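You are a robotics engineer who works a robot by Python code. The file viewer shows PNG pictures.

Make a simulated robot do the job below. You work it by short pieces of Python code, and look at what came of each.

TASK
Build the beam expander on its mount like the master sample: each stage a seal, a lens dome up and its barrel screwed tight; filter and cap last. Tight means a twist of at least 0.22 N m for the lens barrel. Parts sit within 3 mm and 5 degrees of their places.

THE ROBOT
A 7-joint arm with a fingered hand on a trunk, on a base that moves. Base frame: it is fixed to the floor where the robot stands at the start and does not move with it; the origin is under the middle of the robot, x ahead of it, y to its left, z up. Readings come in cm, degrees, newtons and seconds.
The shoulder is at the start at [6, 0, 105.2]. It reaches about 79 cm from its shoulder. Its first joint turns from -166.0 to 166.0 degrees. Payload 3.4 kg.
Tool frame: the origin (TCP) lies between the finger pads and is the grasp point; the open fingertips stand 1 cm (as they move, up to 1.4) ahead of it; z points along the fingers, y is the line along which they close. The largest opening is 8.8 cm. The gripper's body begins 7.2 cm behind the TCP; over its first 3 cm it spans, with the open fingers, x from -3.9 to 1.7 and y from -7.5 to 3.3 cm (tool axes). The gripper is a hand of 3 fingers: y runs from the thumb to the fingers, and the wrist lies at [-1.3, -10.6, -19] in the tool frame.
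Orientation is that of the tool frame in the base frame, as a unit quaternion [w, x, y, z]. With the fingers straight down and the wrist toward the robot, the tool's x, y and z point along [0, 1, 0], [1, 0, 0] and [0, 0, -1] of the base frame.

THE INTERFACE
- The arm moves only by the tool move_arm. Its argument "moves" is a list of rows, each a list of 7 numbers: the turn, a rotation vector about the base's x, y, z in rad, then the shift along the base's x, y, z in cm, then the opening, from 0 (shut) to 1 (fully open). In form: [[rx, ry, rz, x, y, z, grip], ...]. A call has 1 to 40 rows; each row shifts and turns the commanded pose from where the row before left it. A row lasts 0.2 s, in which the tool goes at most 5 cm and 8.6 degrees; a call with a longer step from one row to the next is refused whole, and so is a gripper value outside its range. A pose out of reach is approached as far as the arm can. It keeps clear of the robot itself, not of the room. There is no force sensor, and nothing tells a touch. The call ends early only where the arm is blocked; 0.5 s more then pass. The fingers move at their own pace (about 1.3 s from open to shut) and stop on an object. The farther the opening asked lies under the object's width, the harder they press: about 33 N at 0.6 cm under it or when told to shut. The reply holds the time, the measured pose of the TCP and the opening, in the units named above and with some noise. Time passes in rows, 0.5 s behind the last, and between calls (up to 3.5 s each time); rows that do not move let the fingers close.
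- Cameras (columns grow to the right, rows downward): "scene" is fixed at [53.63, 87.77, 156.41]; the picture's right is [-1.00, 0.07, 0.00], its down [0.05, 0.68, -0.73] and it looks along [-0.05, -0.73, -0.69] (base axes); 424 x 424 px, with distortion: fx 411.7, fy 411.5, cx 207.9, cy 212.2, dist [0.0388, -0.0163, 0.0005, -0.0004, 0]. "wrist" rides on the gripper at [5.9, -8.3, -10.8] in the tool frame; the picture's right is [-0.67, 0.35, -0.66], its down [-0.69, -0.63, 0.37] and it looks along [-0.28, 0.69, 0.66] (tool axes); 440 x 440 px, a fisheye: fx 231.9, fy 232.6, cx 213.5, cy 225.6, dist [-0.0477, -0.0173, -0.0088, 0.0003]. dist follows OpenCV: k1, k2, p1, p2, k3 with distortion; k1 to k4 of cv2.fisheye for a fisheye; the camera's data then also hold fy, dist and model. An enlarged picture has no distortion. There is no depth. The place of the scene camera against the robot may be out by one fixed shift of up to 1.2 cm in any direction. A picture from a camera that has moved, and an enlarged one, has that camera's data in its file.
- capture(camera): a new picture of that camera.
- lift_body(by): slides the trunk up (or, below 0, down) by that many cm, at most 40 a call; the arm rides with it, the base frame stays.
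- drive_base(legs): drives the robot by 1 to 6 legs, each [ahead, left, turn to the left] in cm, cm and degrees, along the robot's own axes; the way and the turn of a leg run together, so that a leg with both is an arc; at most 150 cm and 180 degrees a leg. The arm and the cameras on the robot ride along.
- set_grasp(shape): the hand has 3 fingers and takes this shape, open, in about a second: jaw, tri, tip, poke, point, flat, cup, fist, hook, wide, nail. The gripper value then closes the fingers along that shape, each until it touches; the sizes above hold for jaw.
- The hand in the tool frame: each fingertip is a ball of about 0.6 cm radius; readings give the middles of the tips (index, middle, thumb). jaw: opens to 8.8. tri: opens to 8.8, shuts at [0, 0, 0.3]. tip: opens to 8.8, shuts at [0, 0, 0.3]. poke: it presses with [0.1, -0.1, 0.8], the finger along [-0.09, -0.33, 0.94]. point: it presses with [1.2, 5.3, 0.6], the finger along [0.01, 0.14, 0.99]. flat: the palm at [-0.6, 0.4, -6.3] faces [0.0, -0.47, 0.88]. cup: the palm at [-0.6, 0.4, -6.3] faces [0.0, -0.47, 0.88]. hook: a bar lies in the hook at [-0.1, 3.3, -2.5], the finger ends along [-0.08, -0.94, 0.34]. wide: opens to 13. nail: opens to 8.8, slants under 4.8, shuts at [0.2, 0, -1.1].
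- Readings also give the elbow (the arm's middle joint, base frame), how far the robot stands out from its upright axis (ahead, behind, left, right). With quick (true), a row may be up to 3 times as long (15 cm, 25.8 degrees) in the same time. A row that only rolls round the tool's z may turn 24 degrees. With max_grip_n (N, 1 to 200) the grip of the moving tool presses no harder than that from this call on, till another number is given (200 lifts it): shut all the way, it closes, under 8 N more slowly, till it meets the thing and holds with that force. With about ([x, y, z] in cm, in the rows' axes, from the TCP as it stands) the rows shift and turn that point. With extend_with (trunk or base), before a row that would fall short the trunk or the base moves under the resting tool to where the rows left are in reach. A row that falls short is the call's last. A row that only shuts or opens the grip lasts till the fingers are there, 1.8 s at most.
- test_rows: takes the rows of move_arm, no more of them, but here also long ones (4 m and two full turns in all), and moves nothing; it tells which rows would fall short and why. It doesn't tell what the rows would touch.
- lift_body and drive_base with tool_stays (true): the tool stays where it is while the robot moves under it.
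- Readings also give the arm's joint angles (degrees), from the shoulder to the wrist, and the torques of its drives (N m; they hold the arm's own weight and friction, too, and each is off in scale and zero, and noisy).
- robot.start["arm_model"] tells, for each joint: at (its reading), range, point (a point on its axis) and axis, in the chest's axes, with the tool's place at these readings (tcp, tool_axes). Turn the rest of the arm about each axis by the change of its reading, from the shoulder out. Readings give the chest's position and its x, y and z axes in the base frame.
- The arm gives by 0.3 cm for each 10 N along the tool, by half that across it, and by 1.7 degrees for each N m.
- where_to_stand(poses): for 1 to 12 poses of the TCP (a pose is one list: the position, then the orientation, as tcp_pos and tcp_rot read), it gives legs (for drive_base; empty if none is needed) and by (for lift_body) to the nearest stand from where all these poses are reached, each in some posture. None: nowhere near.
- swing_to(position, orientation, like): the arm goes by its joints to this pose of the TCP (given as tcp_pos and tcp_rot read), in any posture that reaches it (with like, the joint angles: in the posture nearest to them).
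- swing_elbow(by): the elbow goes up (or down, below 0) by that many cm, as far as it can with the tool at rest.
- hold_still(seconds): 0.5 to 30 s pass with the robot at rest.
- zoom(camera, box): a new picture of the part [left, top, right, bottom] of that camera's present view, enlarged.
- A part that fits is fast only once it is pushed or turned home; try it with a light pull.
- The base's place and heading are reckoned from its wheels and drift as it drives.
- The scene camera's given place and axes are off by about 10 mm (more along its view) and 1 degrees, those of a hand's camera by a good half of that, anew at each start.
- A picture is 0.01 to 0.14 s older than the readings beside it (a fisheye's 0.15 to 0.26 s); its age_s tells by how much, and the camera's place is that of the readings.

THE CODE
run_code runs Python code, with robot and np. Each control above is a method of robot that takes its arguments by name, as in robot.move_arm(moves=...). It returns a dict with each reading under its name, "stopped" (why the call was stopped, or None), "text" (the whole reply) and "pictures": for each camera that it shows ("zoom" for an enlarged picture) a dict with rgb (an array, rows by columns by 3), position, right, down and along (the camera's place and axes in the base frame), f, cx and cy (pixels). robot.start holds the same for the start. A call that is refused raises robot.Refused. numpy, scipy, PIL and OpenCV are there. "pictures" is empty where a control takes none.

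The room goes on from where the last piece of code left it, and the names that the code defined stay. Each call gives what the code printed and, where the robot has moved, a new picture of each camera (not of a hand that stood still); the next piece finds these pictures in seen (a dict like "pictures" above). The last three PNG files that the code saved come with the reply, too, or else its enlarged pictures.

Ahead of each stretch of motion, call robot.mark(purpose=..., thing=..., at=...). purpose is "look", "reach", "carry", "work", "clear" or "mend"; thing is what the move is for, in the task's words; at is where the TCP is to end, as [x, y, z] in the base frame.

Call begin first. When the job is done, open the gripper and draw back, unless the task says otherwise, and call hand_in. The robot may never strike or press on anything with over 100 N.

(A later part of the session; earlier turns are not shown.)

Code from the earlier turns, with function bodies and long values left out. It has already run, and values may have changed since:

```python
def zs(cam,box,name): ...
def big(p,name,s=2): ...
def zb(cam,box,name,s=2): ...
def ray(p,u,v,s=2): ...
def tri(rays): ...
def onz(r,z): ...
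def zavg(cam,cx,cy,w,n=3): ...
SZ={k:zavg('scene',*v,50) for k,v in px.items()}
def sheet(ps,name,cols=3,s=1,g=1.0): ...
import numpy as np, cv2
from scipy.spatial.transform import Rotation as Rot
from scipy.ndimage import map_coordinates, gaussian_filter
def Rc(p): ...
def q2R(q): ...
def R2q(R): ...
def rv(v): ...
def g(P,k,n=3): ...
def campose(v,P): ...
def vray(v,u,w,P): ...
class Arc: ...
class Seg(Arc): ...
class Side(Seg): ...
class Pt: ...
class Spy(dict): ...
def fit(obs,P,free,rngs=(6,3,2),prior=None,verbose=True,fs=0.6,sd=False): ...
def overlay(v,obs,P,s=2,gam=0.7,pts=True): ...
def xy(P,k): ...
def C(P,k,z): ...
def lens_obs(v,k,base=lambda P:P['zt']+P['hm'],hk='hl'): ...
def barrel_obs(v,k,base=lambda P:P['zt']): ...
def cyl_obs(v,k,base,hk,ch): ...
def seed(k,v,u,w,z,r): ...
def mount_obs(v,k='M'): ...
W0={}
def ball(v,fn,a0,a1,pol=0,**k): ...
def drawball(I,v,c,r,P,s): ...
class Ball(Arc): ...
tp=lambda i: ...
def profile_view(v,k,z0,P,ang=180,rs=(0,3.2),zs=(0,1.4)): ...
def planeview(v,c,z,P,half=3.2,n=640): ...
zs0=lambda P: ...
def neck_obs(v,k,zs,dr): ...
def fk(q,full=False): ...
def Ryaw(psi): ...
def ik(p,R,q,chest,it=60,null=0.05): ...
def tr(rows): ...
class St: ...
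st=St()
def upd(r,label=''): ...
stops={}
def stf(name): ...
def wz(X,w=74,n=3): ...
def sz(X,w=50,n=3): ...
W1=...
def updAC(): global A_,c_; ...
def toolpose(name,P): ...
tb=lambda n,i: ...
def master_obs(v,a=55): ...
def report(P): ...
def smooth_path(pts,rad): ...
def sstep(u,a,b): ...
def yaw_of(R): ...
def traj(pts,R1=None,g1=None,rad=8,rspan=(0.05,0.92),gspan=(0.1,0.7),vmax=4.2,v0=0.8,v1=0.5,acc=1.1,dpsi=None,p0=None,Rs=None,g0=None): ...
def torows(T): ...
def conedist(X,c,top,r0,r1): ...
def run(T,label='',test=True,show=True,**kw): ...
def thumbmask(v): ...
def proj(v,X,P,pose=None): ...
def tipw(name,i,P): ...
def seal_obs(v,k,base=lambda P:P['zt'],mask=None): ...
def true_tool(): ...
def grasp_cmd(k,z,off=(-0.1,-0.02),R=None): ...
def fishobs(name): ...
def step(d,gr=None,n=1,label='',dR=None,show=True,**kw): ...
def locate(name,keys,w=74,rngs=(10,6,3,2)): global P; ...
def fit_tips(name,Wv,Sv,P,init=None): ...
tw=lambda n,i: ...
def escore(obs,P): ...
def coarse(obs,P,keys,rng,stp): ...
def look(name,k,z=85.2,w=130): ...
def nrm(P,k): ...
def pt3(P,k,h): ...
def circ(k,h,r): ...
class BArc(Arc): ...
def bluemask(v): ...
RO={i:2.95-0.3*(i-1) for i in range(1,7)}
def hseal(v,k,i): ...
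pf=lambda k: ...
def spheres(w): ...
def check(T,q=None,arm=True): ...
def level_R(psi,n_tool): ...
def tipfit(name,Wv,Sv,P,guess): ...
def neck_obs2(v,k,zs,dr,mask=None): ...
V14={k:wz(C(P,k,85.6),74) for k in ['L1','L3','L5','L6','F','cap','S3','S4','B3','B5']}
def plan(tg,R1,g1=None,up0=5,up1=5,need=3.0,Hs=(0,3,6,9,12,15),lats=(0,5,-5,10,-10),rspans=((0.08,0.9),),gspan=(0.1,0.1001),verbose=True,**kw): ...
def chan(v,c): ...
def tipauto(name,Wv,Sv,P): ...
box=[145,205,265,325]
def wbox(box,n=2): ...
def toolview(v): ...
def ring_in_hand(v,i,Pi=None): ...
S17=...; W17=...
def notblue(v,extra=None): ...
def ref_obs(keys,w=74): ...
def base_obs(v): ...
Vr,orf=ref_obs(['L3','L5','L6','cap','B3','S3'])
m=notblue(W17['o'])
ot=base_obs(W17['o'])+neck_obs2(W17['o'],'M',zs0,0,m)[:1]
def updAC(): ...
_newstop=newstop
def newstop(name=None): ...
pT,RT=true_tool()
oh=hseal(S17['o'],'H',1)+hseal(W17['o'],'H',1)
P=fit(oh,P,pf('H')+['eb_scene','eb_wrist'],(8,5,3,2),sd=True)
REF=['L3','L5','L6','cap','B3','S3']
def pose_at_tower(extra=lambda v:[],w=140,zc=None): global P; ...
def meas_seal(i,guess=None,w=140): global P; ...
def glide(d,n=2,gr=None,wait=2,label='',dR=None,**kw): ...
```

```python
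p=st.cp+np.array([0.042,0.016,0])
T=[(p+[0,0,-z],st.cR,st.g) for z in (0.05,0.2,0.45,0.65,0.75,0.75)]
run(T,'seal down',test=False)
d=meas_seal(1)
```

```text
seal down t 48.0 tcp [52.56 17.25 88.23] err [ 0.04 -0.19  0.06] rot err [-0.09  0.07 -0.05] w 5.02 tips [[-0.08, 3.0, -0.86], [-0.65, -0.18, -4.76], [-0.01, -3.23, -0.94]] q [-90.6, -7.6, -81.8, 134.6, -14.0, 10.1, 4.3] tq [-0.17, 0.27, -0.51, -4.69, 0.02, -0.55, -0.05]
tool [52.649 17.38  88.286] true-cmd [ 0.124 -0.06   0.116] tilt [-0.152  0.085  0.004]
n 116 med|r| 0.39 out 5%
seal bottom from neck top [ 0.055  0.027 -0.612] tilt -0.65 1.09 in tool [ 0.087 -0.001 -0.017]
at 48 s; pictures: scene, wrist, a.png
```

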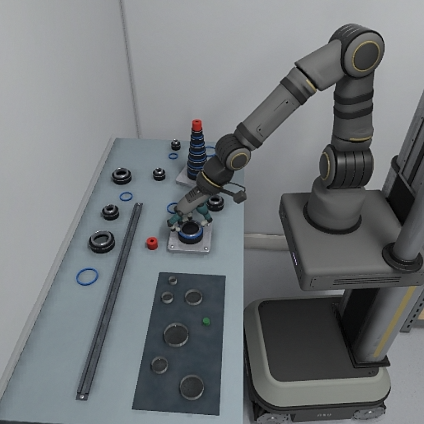

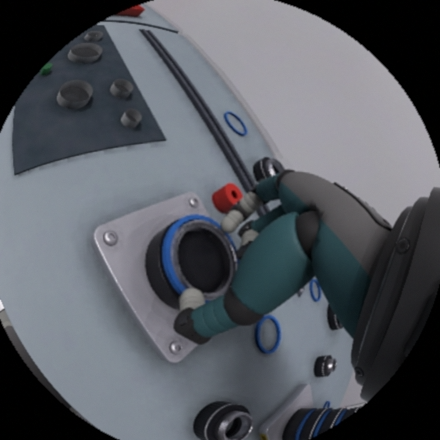

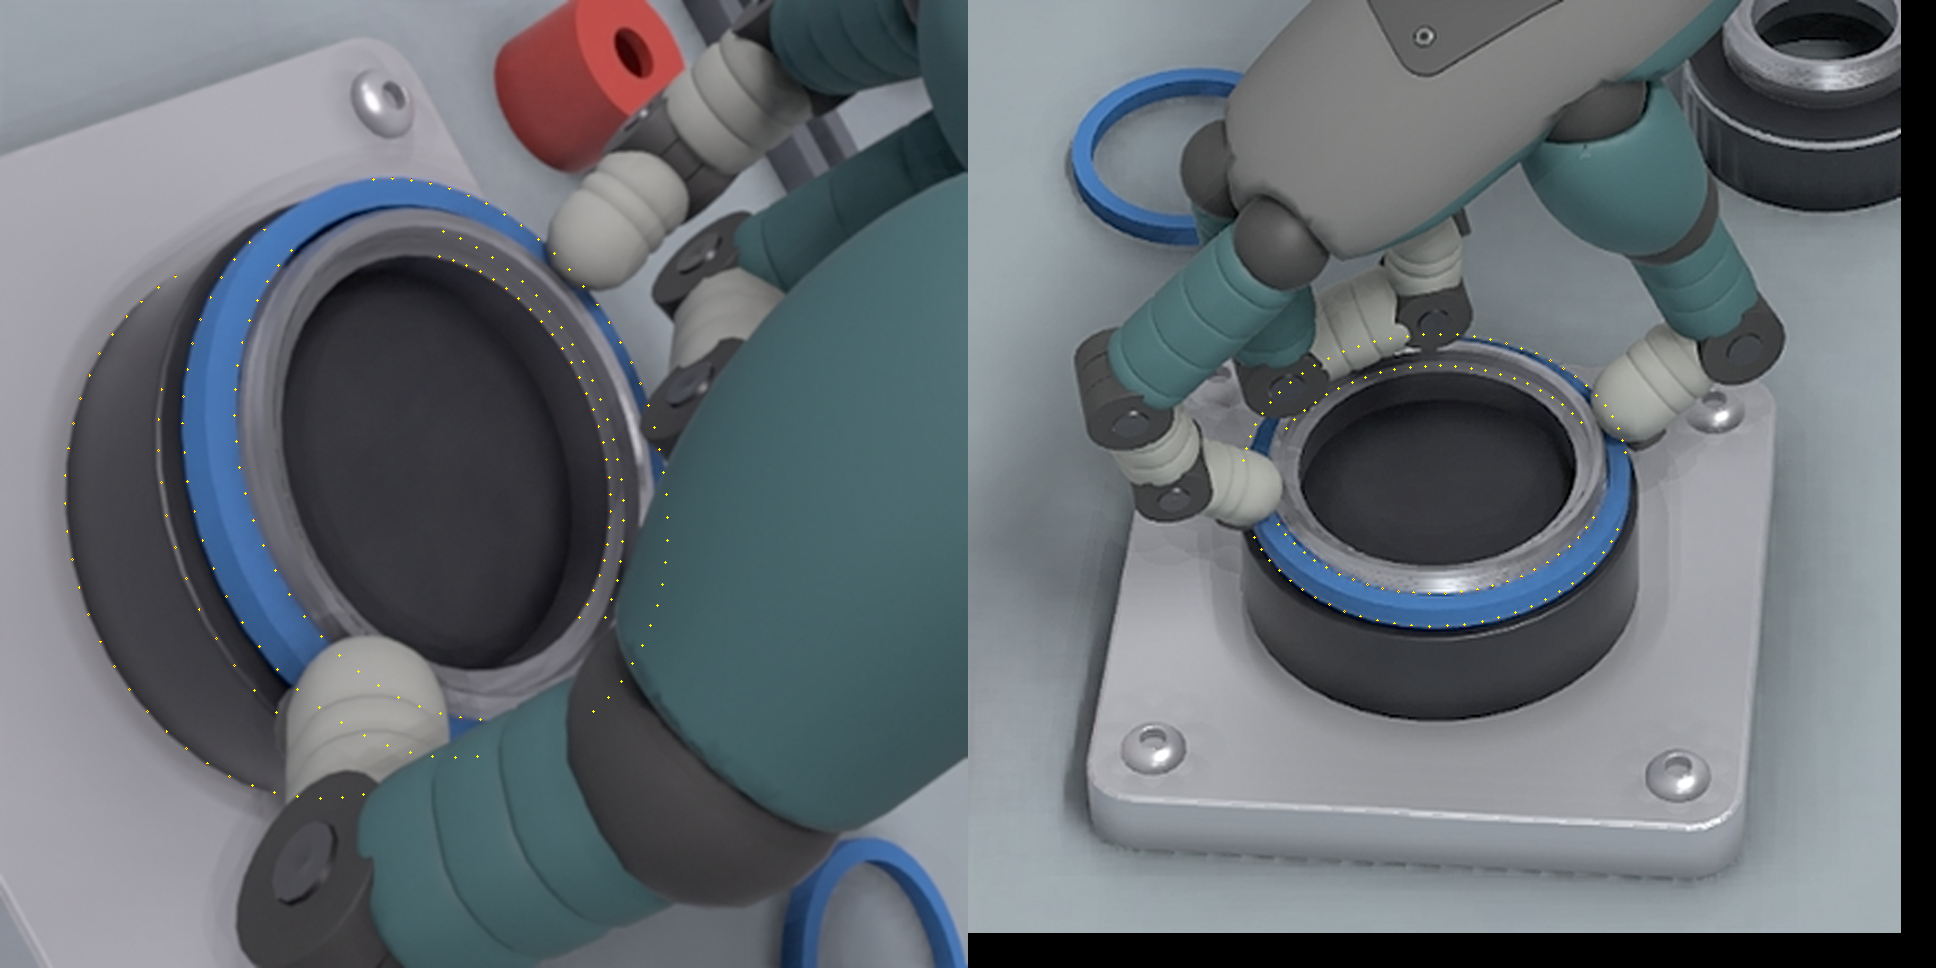

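```python
robot.mark(purpose='clear',thing='seal of stage 1',at=[52.6,17.4,92.0])
step([0,0,0],6.1/8.8,1,'release',show=False);st.held=0
robot.mark(purpose='reach',thing='lens of stage 1',at=[56.3,44.0,86.45])
tg=C(P,'L1',89.6)+np.array([-0.1,0.1,0])
T=plan(tg,Ryaw(15),1.0,up0=4,up1=2.5,Hs=(0,),lats=(0,),gspan=(0.2,0.2001))
run(T,'hover L1')
r=upd(robot.set_grasp(shape='jaw'),'jaw');st.g=1;print(st.w,st.tips)
n=newstop()
Vr,orf=ref_obs(['L1','L2','L4','L5','L6','F','S3'])
P=coarse(orf,P,stf(n)[:3],0.2,0.1);P=fit(orf,P,stf(n),(8,5,3,2));print(true_tool()[0],true_tool()[0]-st.cp)
s=sz(C(P,'M',88.3),50)
sheet([overlay(s,[],P,1.5),overlay(wz(C(P,'L1',85.8),100),[],P,1.5)]+[overlay(Vr[k],orf,P,1.5) for k in ('L1','L2','L4','F')],'a.png',3)
```

```text
plan rows 11 H,lat,rs (0, 0, (0.08, 0.9)) {'master': 15.9, 'tower': 2.8, 'wall': 21.6, 'reach': 44.3, 'j6': 12.5, 'elz': 120.5} {'master': (0, 11), 'wall': (10, 6), 'tower': (2, 2)} [-75.  33. -40.  94.   5.  27.  27.]
hover L1 t 52.5 tcp [56.19 44.08 89.55] err [ 0.    0.   -0.05] rot err [-0.18  0.14 -0.05] w 8.27 tips [[-0.02, 4.82, 0.14], [-0.73, -0.28, -3.96], [-0.04, -4.96, 0.08]] q [-76.7, 33.8, -42.6, 94.2, 9.1, 26.6, 23.9] tq [1.02, -6.88, -2.67, -4.78, -0.14, -0.48, -0.07]
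7.87 [[ 0.48  4.9   0.16]
 [-0.92  4.18  0.37]
 [-0.04 -4.96  0.08]]
n 561 med|r| 0.19 out 2%
[56.308 43.984 89.532] [ 0.12  -0.092 -0.068]
at 54 s; pictures: scene, wrist, a.png
```

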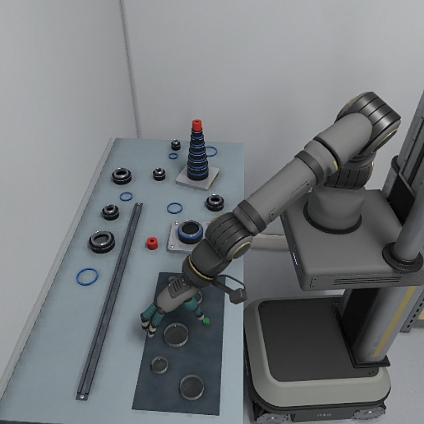

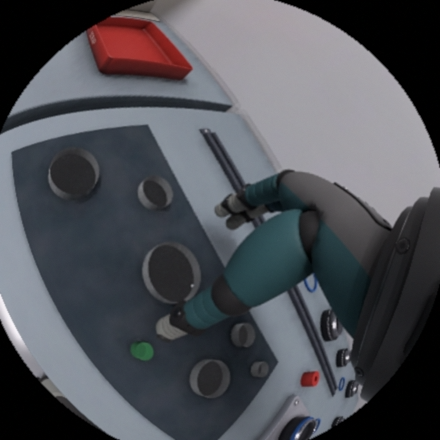

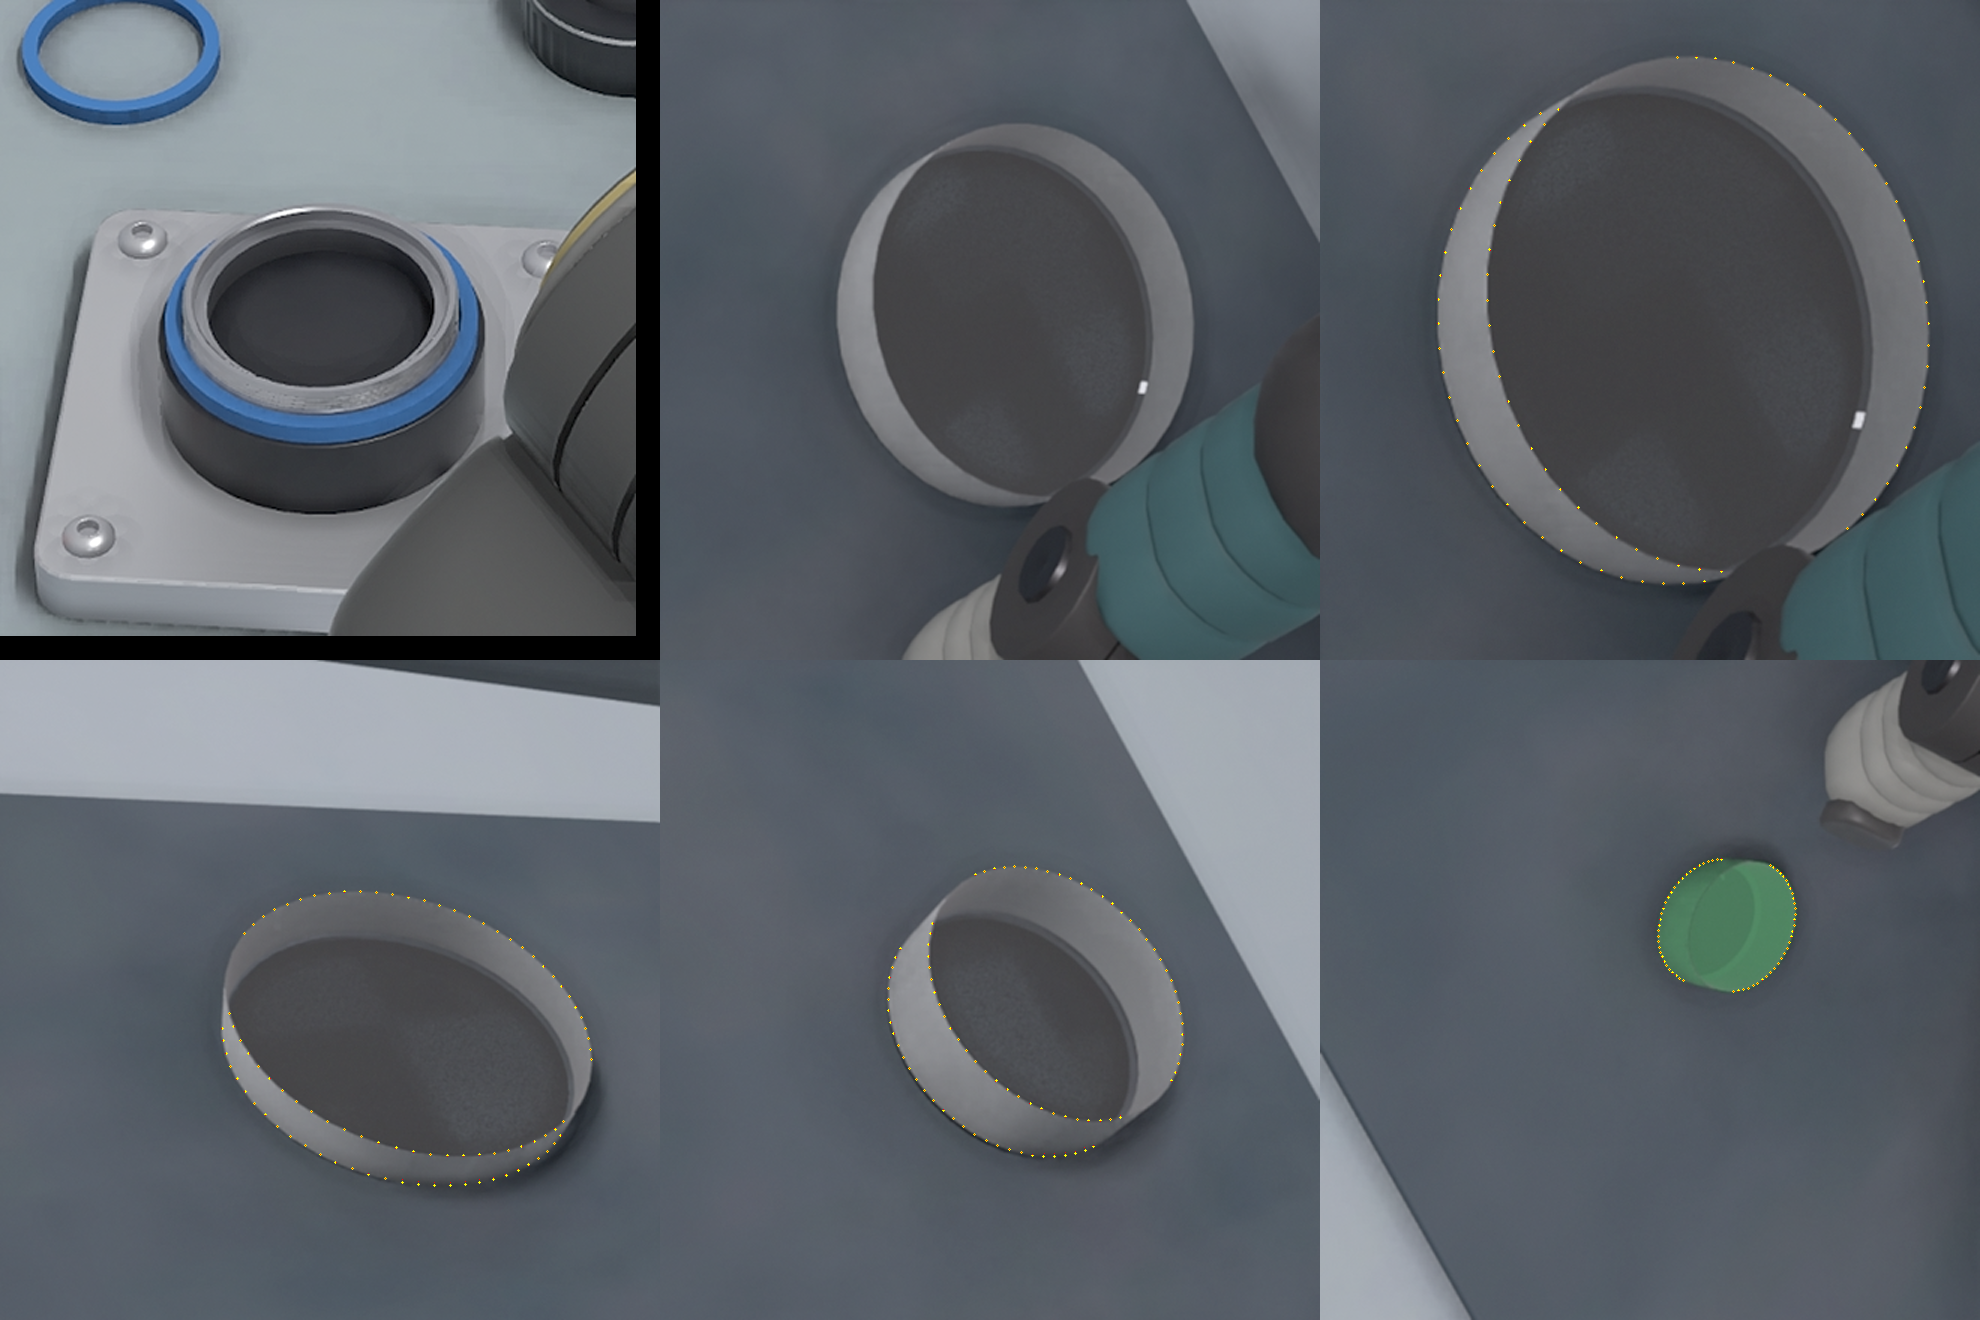

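```python
def hlens(v,k,r,h=0.92,mask=None):
    return [Arc(v,circ(k,h,r),100,260,-1,thr=1.5,mask=mask),Arc(v,circ(k,0,r),-75,75,-1,mask=mask),Arc(v,circ(k,h,r),-65,65,1,mask=mask)]
for i in range(1,7):
    k='L%d'%i; vs=[SZ[k],W0[k],W1[k]]+([V14[k]] if k in V14 else [])+([Vr[k]] if k in Vr else [])
    Pq=dict(P);Pq.update(Hx=P[k+'x'],Hy=P[k+'y'],Hz=P['zt']+P['hm'],Ha=0,Hb=0)
    Pq=fit(sum([hlens(v,'H',RO[i]-0.6) for v in vs],[]),Pq,pf('H'),(3,2),verbose=False)
    print(k,np.array([Pq[x] for x in pf('H')]).round(3))
Pq=dict(P);Pq['fb']=P['zt']+P['hm']
Pq=fit(sum([cyl_obs(v,'F',lambda P:P['fb'],'hf','g') for v in (SZ['filter'],W0['F'],W1['F'],V14['F'],Vr['F'])],[]),Pq,['Fx','Fy','fb','hf','Fr'],(3,2));print(Pq['fb'],Pq['hf'],Pq['Fr'])
c1=wz(np.array([64.3,57.5,85.3]),74);c2=wz(np.array([50,59.5,85.3]),74)
I=np.asarray(wz(C(P,'L4',85.8),50,12)['rgb']);J=np.clip((I-I.mean())*4+128,0,255)
I2=np.asarray(wz(C(P,'L2',85.8),60,12)['rgb']);J2=np.clip((I2-I2.mean())*4+128,0,255)
sheet([c1['rgb'],c2['rgb'],J,J2],'a.png',2,2)
```

```text
L1 [56.289 43.976 85.309  0.09  -0.091]
L2 [53.614 54.463 85.312  0.213 -0.081]
L3 [52.544 35.352 85.313  0.149  0.035]
L4 [59.374 49.986 85.309  0.131 -0.047]
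L5 [58.108 35.036 85.311 -0.041 -0.09 ]
L6 [56.926 30.608 85.314  0.102 -0.057]
n 320 med|r| 0.13 out 0%
85.3156662830932 0.9244507918506536 0.6443258711833714
at 54 s; pictures: a.png
```

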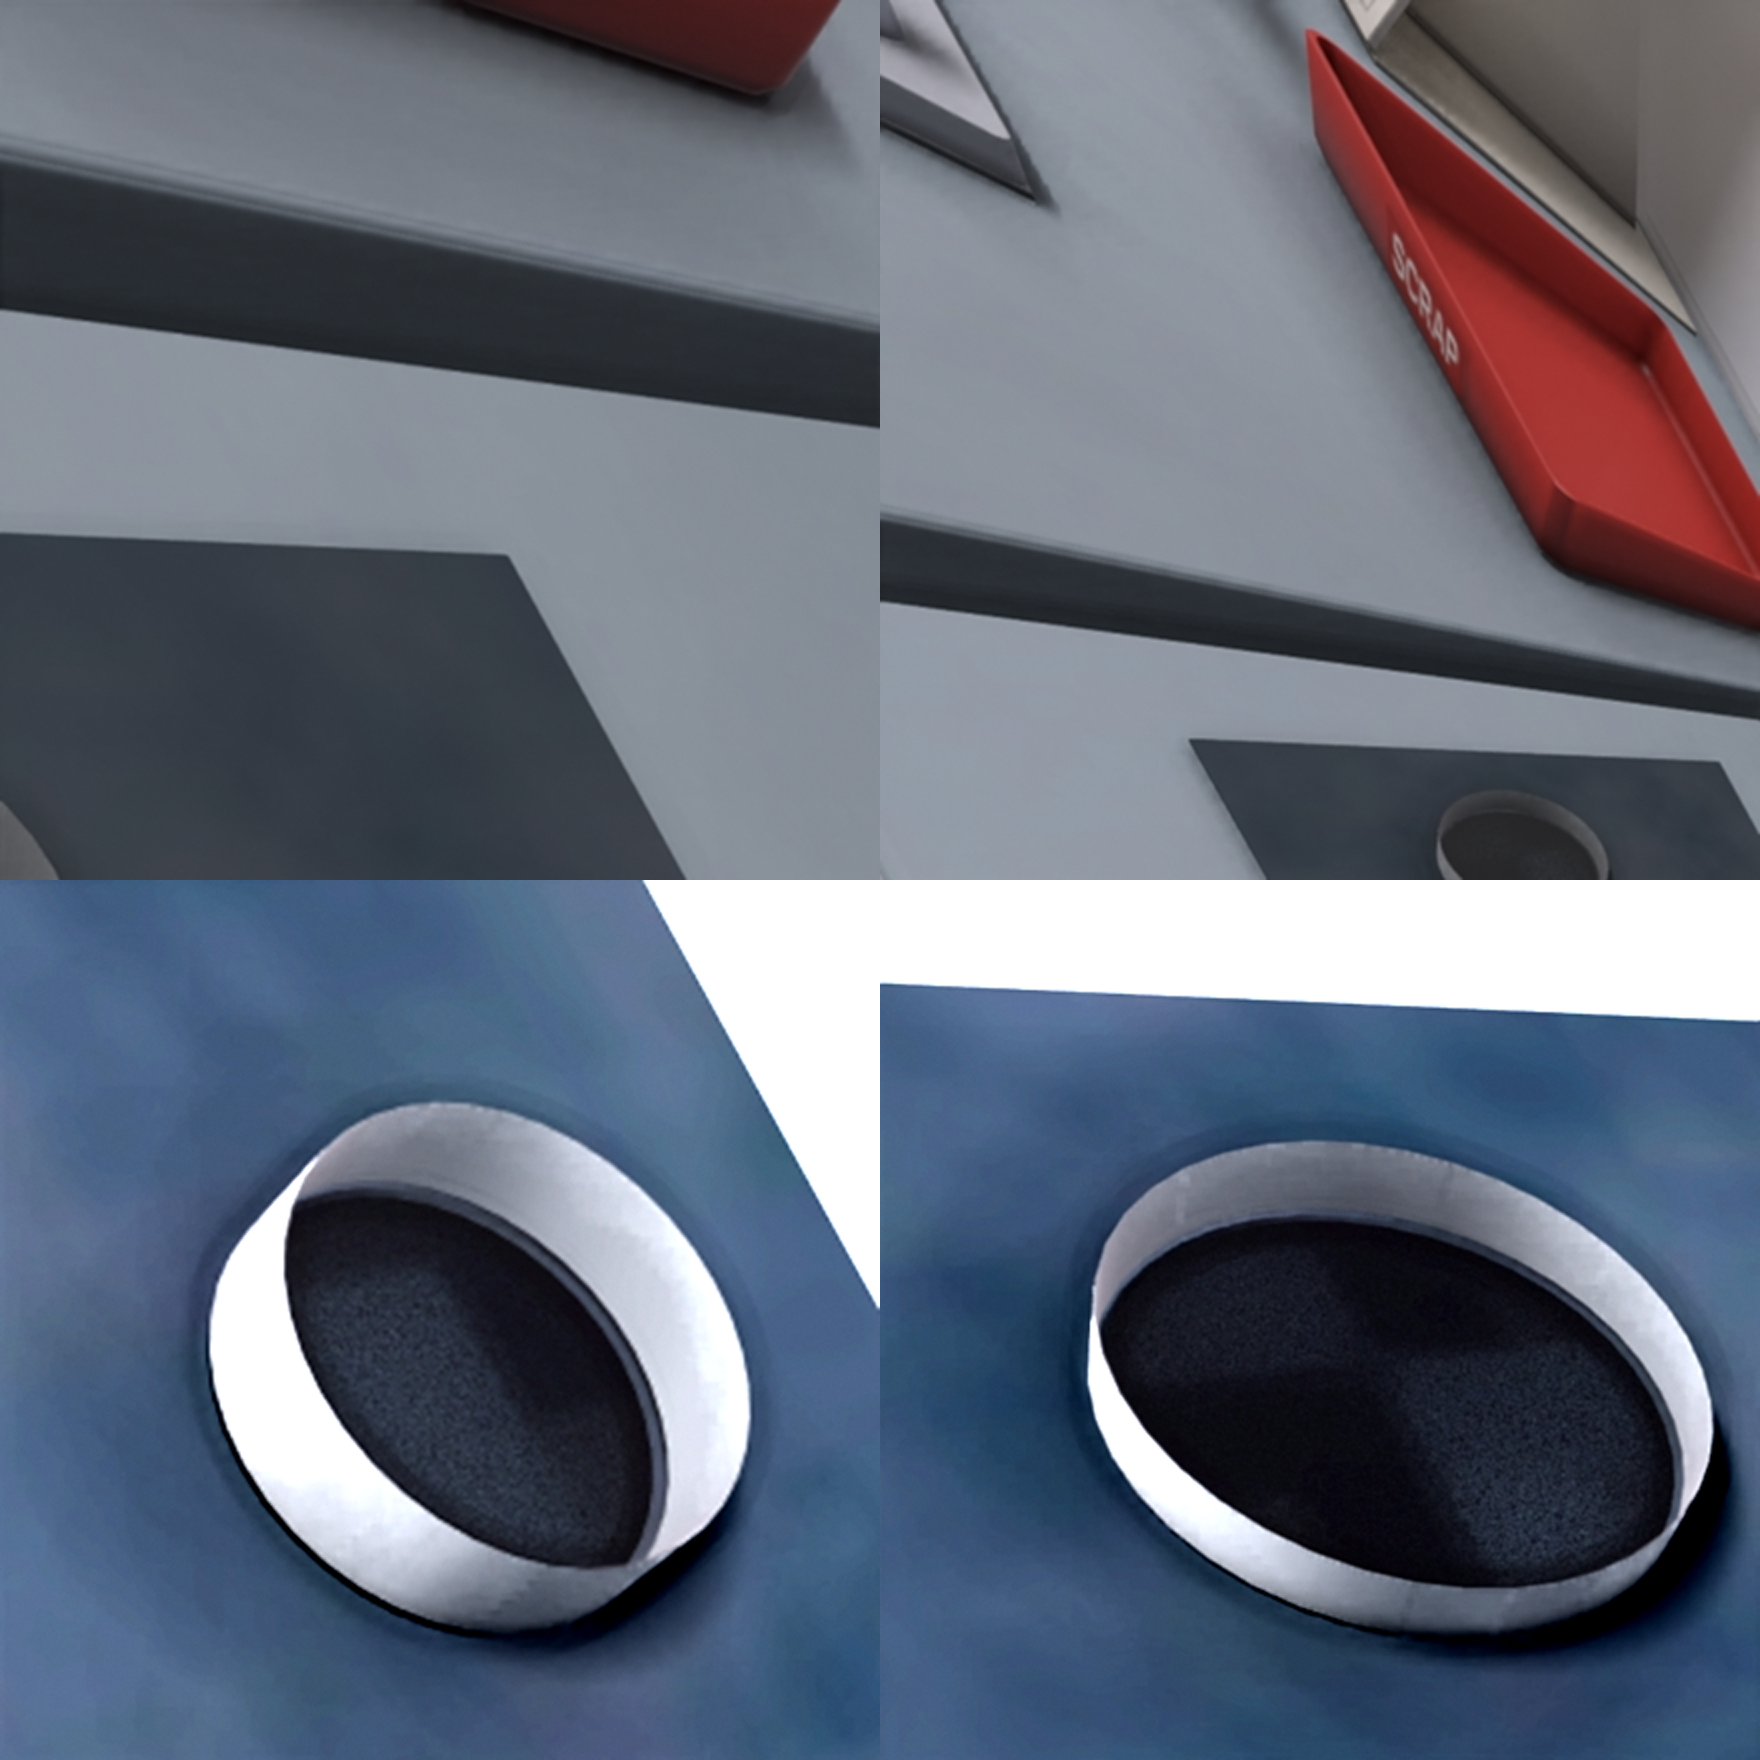

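```python
def descend_grasp(k,z,wpre,force,off=(-0.1,-0.03),label='',wait=2):
    tg=grasp_cmd(k,z,off);h=st.cp[2]-tg[2]
    T=traj([tg+[0,0,min(1.5,h*0.55)],tg],g1=wpre/8.8,gspan=(-0.1,0.0),rad=1.0,vmax=1.2,v0=0.4,v1=0.2,acc=0.35)
    run(T,'down '+k,test=False,show=False,max_grip_n=force)
    print('  at',st.p,'w',st.w)
    T=[(st.cp,st.cR,0.0)]*(1+wait)
    run(T,'close '+k,test=False)
descend_grasp('L1',86.38,5.7,7)
W,S=look('L1g','L1',85.8,110)
```

```text
at [56.23 43.95 86.45] w 5.6
close L1 t 56.9 tcp [56.25 43.94 86.45] err [ 0.08 -0.23  0.  ] rot err [-0.18  0.14 -0.05] w 4.12 tips [[0.42, 2.56, 0.2], [-0.89, 2.6, 0.35], [-0.1, -2.76, 0.28]] q [-74.9, 37.0, -40.2, 95.5, 10.5, 22.2, 23.9] tq [0.49, -6.75, -2.77, -5.04, -0.12, -0.39, -0.03]
at 57 s; pictures: scene, wrist, a.png
```

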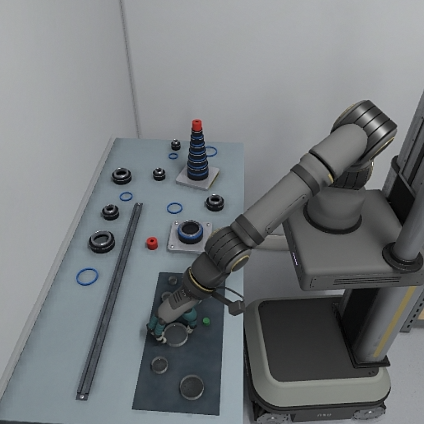

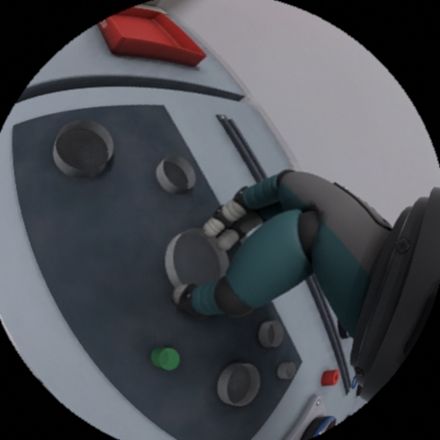

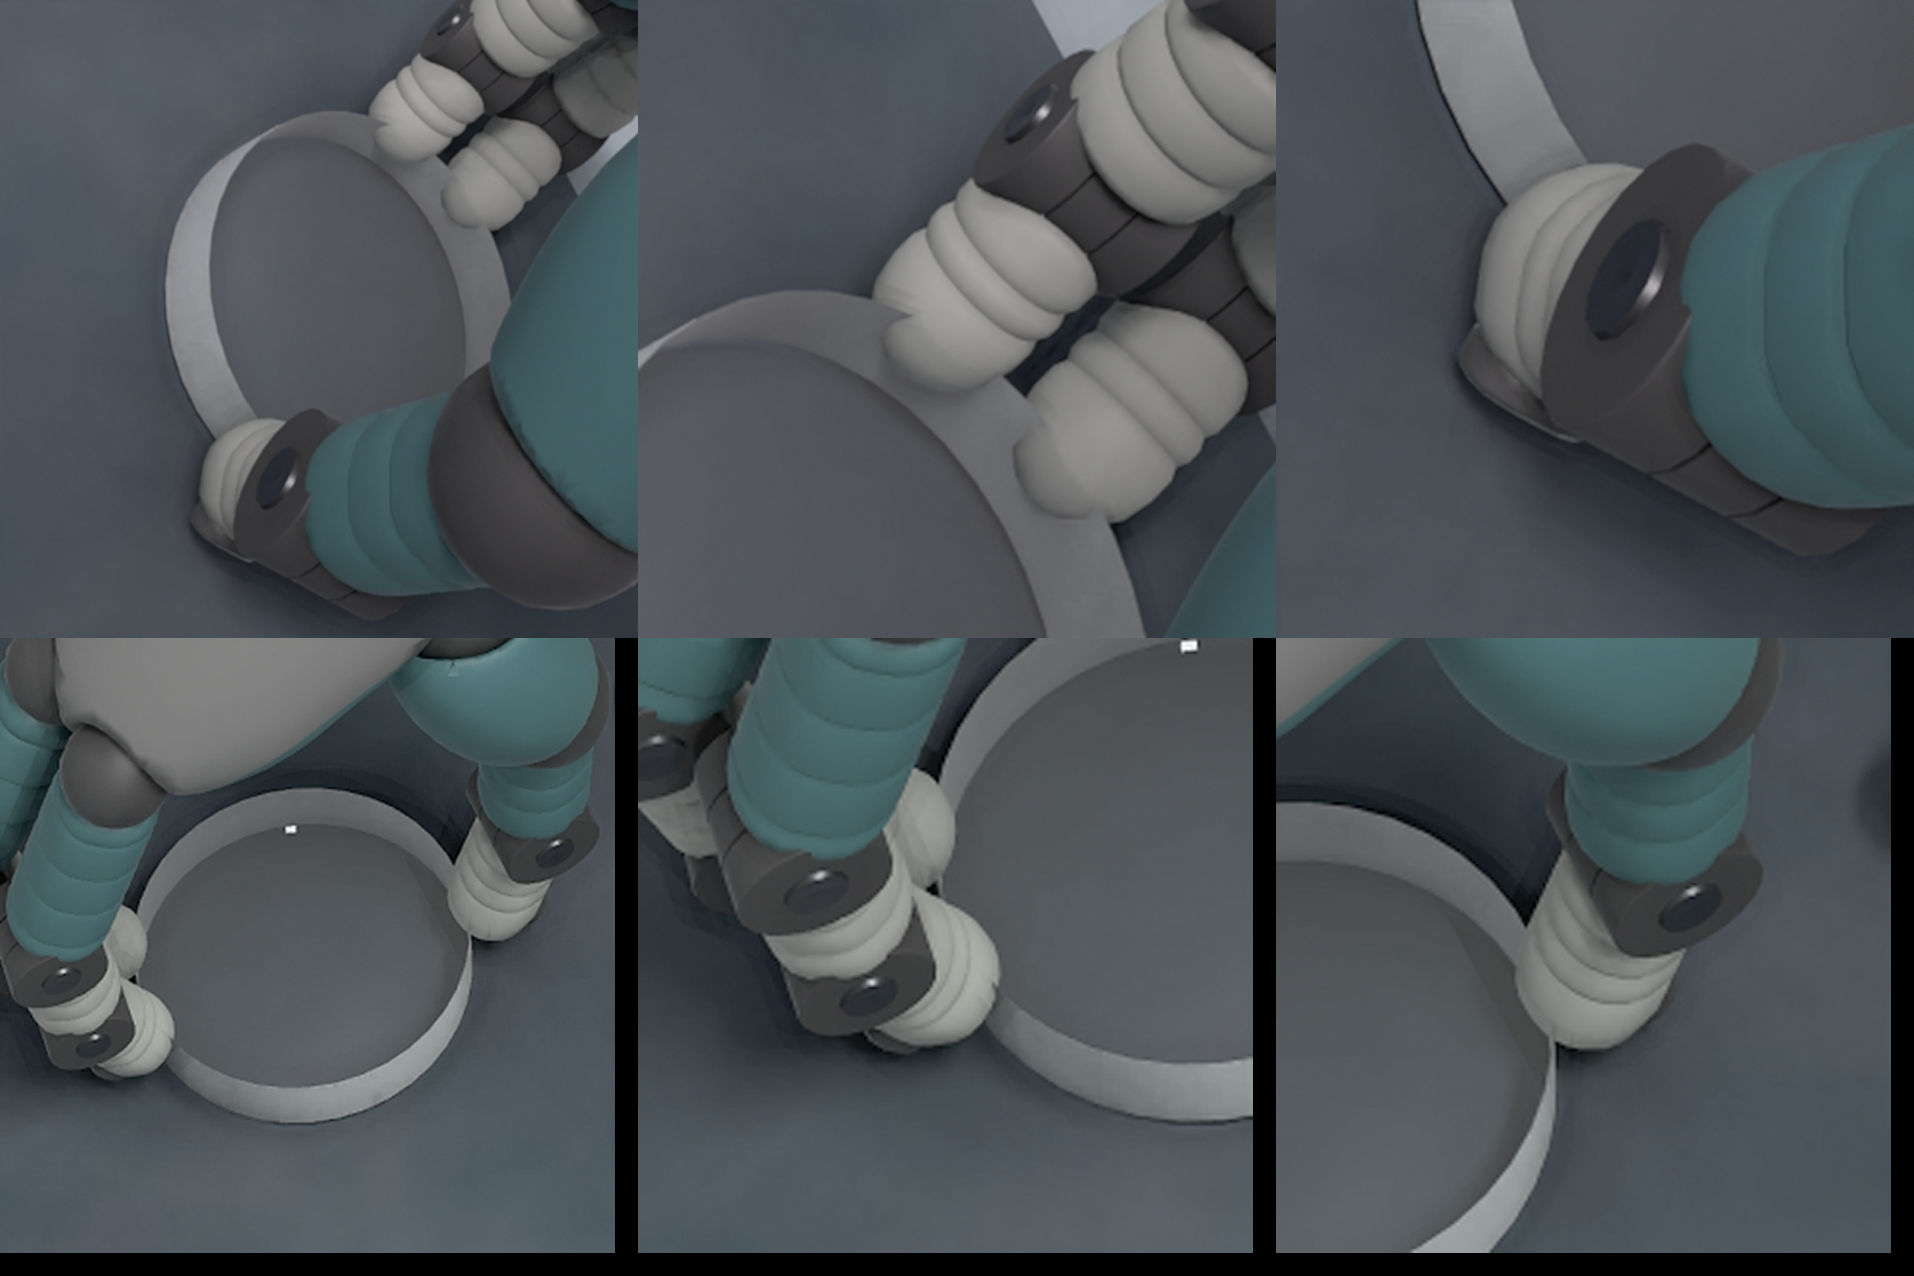

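```python
def fingmask(v):
    I=np.asarray(v['rgb'],np.float32)
    warm=gaussian_filter(I[...,0]-I[...,2],1.5); lum=I.mean(2)
    fing=((warm>(1 if v['cam']=='wrist' else 0))&(lum>70))|((I[...,1]-I[...,0]>16)&(I[...,0]<80)&(I[...,2]-I[...,1]<12))
    fing=cv2.morphologyEx(fing.astype(np.uint8),cv2.MORPH_OPEN,np.ones((9,9),np.uint8))
    ok=cv2.dilate(fing,np.ones((11,11),np.uint8))==0
    return lambda e: ok[np.clip(e[:,1].astype(int),0,ok.shape[0]-1),np.clip(e[:,0].astype(int),0,ok.shape[1]-1)]
def lens_in_hand(v,r,Pi=None):
    q=toolview(v);Pq=dict(P) if Pi is None else dict(Pi)
    o=hlens(q,'H',r,mask=fingmask(q))
    if Pi is None:
        Pq.update(Hx=-0.1,Hy=0,Hz=-1.07,Ha=0,Hb=0);Pq=coarse(o,Pq,['Hx','Hy','Hz'],0.3,0.06)
    Pq=fit(o,Pq,pf('H'),(6,3,2),verbose=False)
    print('   in hand (x, -y, up, tilt)',np.array([Pq[k] for k in pf('H')]).round(3));return Pq,q,o
robot.mark(purpose='carry',thing='lens of stage 1',at=[52.57,17.44,89.8])
st.held=2.4
v0=wbox(box);Ph,q,o=lens_in_hand(v0,2.35);ims=[overlay(q,o,Ph,1.45)]
run([(st.cp+np.array([0,0,z]),st.cR,st.g) for z in (0.3,0.9,1.5)],'lift L1',test=False)
v1=wbox(box);Ph,q,o=lens_in_hand(v1,2.35,Ph);ims+=[overlay(q,o,Ph,1.45)]
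sheet(ims,'a.png',2)
```

```text
in hand (x, -y, up, tilt) [-0.11  -0.002 -1.02  -0.507  0.496]
lift L1 t 58.0 tcp [56.09 43.92 87.88] err [-0.08 -0.25 -0.07] rot err [-0.18  0.14 -0.05] w 4.08 tips [[0.42, 2.56, 0.2], [-0.89, 2.6, 0.35], [-0.1, -2.76, 0.28]] q [-75.6, 35.3, -41.2, 94.9, 9.7, 24.3, 24.0] tq [0.58, -6.5, -2.69, -5.46, -0.14, -0.37, 0.0]
   in hand (x, -y, up, tilt) [-0.091  0.064 -0.976 -0.387  0.357]
at 58 s; pictures: scene, wrist, a.png
```

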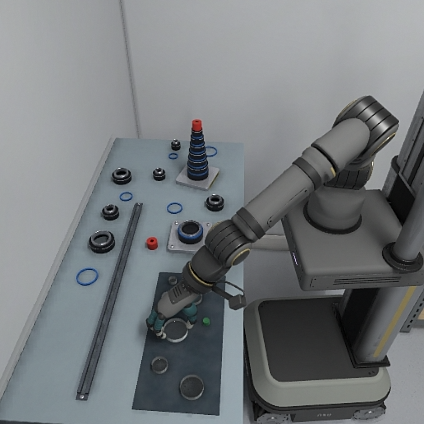

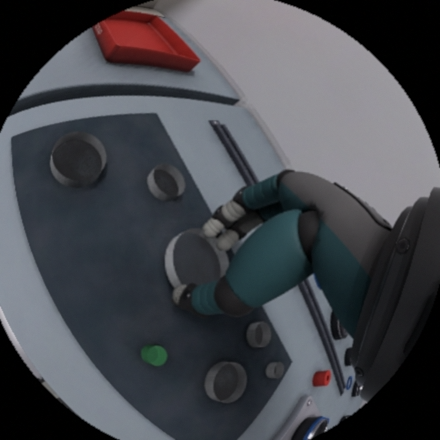

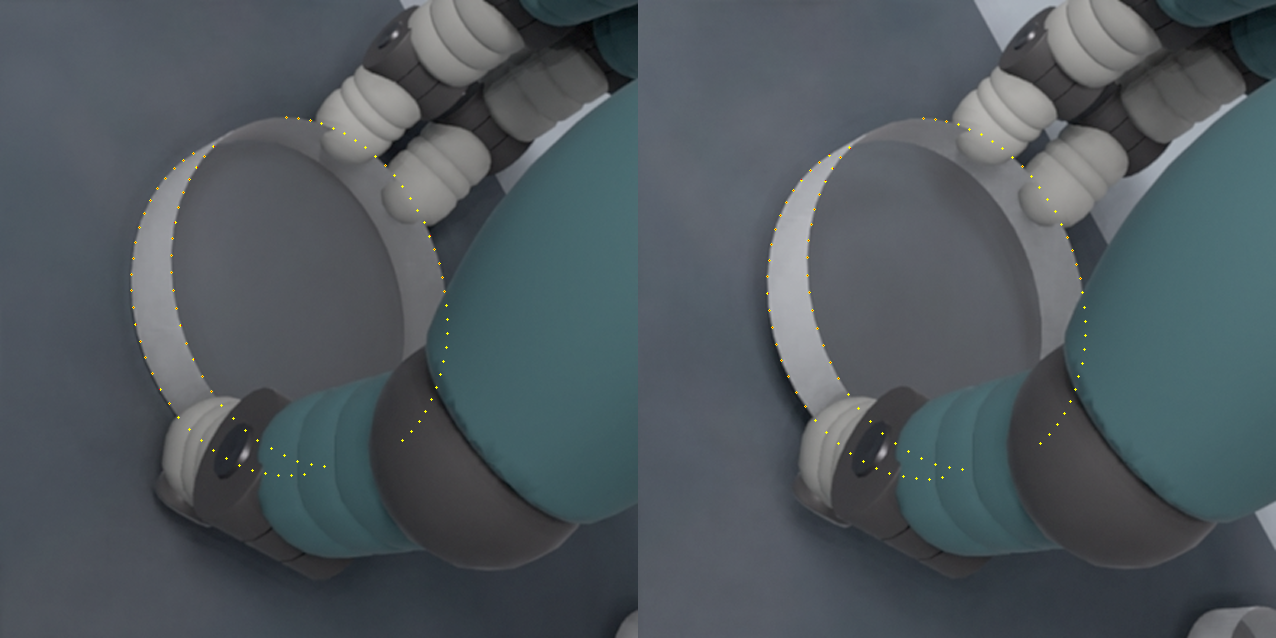

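```python
tg=C(P,'T',P['Tz']+0.85+0.55+1.03)+np.array([-0.117,0.175,-0.1])
T=plan(tg,Ryaw(15),None,up0=4,up1=3,Hs=(0,),lats=(0,),vmax=3.4,acc=0.7,v0=0.5,v1=0.3)
run(T+[T[-1]]*2,'lens over mount')
def hlens2(v,k,r,h=0.92,mask=None):
    return [Arc(v,circ(k,h,r),100,260,0,thr=1.5,mask=mask),Arc(v,circ(k,0,r),-75,75,0,mask=mask),Arc(v,circ(k,h,r),-65,65,0,mask=mask),Arc(v,circ(k,0,r),120,240,0,mask=mask,thr=1.5)]
def meas_lens(r,w=120,zoff=-1.03,ch=None,Hinit=None):
    global P
    Wv,Sv,ot=pose_at_tower(w=w,zc=P['Tz']+1.4)
    pT,RT=true_tool()
    gz=pT+RT@np.array([-0.1,-0.03,-zoff]) if Hinit is None else pT+RT@Hinit
    P.update(Hx=gz[0],Hy=gz[1],Hz=gz[2],Ha=0,Hb=0)
    oh=hlens2(Sv,'H',r,mask=fingmask(Sv))+hlens2(Wv,'H',r,mask=fingmask(Wv))
    if Hinit is None: P=coarse(oh,P,['Hx','Hy','Hz'],0.15,0.03)
    P=fit(oh,P,pf('H'),(4,3,2),sd=True)
    d=pt3(P,'H',0)-pt3(P,'T',0.85); st.inhand=RT.T@(pt3(P,'H',0)-pT)
    print('rim bottom from neck top',d,'tilt',round(P['Ha'],2),round(P['Hb'],2),'in tool',st.inhand,'sd',[round(P['_sd'][k],3) for k in pf('H')])
    sheet([overlay(v,oh+ot,P,2.2) for v in (Wv,Sv)],'a.png',2)
    meas_lens.v=(Wv,Sv,oh)
    return d
d=meas_lens(2.35)
```

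```text
plan rows 13 H,lat,rs (0, 0, (0.08, 0.9)) {'master': 16.1, 'tower': 2.4, 'wall': 23.5, 'reach': 43.9, 'j6': 16.1, 'elz': 120.2} {'master': (12, 11), 'wall': (0, 6), 'tower': (8, 14)} [-80. -14. -69. 134. -32.  16.  21.]
lens over mount t 61.7 tcp [52.51 17.44 90.46] err [ 0.06 -0.17  0.06] rot err [-0.18  0.14  0.11] w 3.96 tips [[0.46, 2.38, 0.26], [-0.9, 2.69, 0.32], [0.04, -2.67, 0.24]] q [-79.9, -12.5, -69.1, 133.3, -27.1, 15.8, 16.1] tq [-0.02, -0.21, -0.21, -5.42, 0.0, -0.55, -0.06]
tool [52.552 17.423 90.518] true-cmd [ 0.099 -0.189  0.122] tilt [-0.138  0.079 -0.02 ]
n 116 med|r| 0.19 out 9%
rim bottom from neck top [ 0.139 -0.258  0.695] tilt 1.8 -1.55 in tool [-0.275  0.091  0.908] sd [0.007, 0.014, 0.014, 0.226, 0.155]
at 62 s; pictures: scene, wrist, a.png
```

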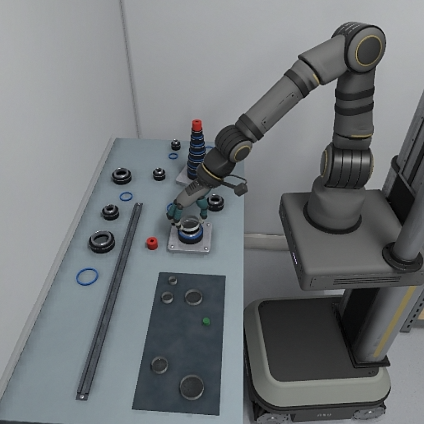

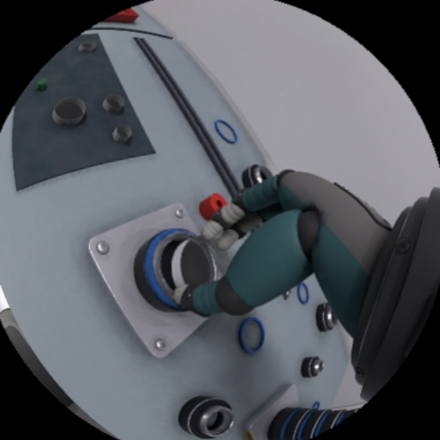

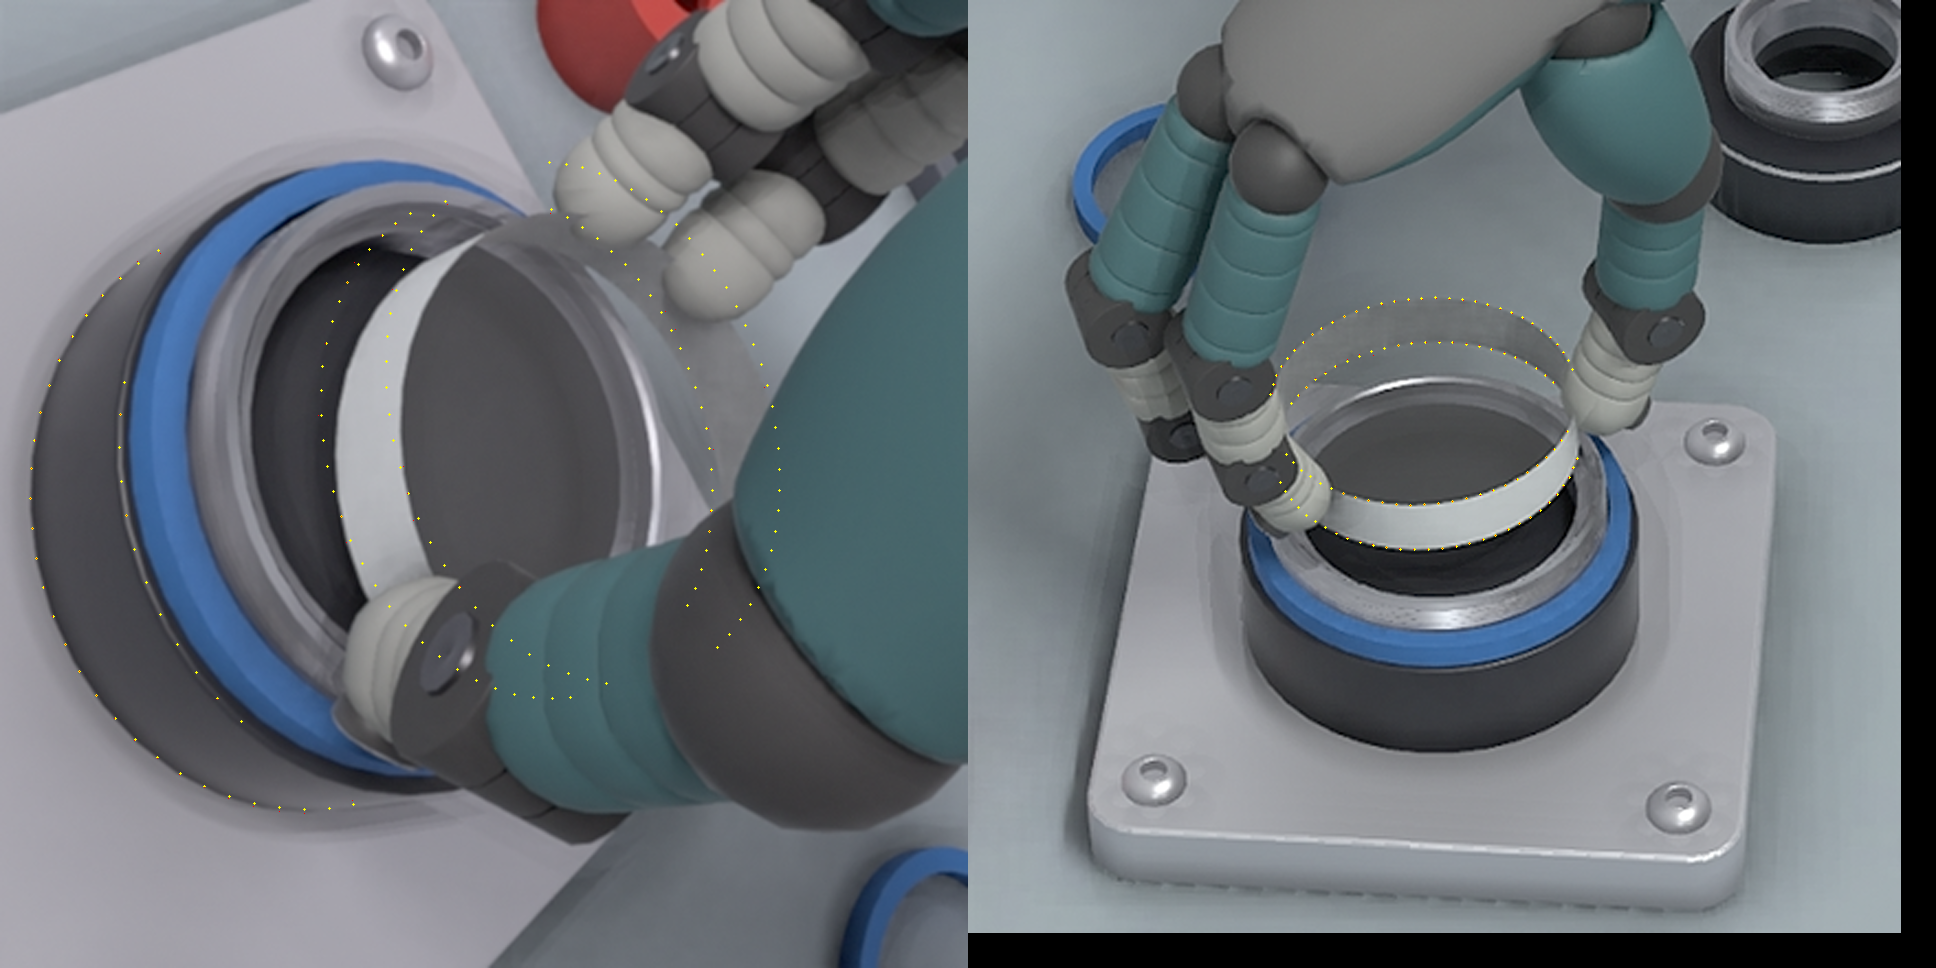

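```python
Wv,Sv,oh=meas_lens.v
os_=hlens2(Sv,'H',2.35,mask=fingmask(Sv));ow=hlens2(Wv,'H',2.35,mask=fingmask(Wv))
o,_=campose(Sv,P);c=pt3(P,'H',0);dr=(c-o)/np.linalg.norm(c-o)
sc=[]
for t in np.arange(-0.5,1.5,0.03):
    Q=dict(P);Q['Hx'],Q['Hy'],Q['Hz']=c+t*dr;sc.append((escore(ow,Q),t))
t=max(sc)[1];print(t)
P['Hx'],P['Hy'],P['Hz']=c+t*dr
P=fit(os_+ow,P,pf('H'),(8,5,3,2),sd=True)
pT,RT=true_tool()
print('both',pt3(P,'H',0)-pt3(P,'T',0.85),P['Ha'],P['Hb'],RT.T@(pt3(P,'H',0)-pT))
for nm,ob in (('scene',os_),('wrist',ow)):
    Q=fit(ob,P,['Hx','Hy','Ha','Hb'],(4,3,2));print(nm,pt3(Q,'H',0)-pt3(Q,'T',0.85),Q['Ha'],Q['Hb'],RT.T@(pt3(Q,'H',0)-pT))
print(Wv['age_s'],Sv['age_s'])
sheet([overlay(v,os_+ow,P,2.2) for v in (Wv,Sv)],'a.png',2)
```

```text
0.8500000000000012
n 120 med|r| 0.16 out 6%
both [ 0.13  -0.896  0.09 ] 1.8000092908067404 -0.9980674903287897 [-0.887 -0.082  1.514]
n 94 med|r| 0.13 out 1%
scene [ 0.13  -0.896  0.09 ] 1.733638064152559 -1.0072971206939514 [-0.888 -0.082  1.514]
n 28 med|r| 0.93 out 25%
wrist [ 0.175 -0.892  0.09 ] 3.6832948391113773 -0.31722622624311925 [-0.895 -0.038  1.514]
0.217 0.037
at 62 s; pictures: a.png
```

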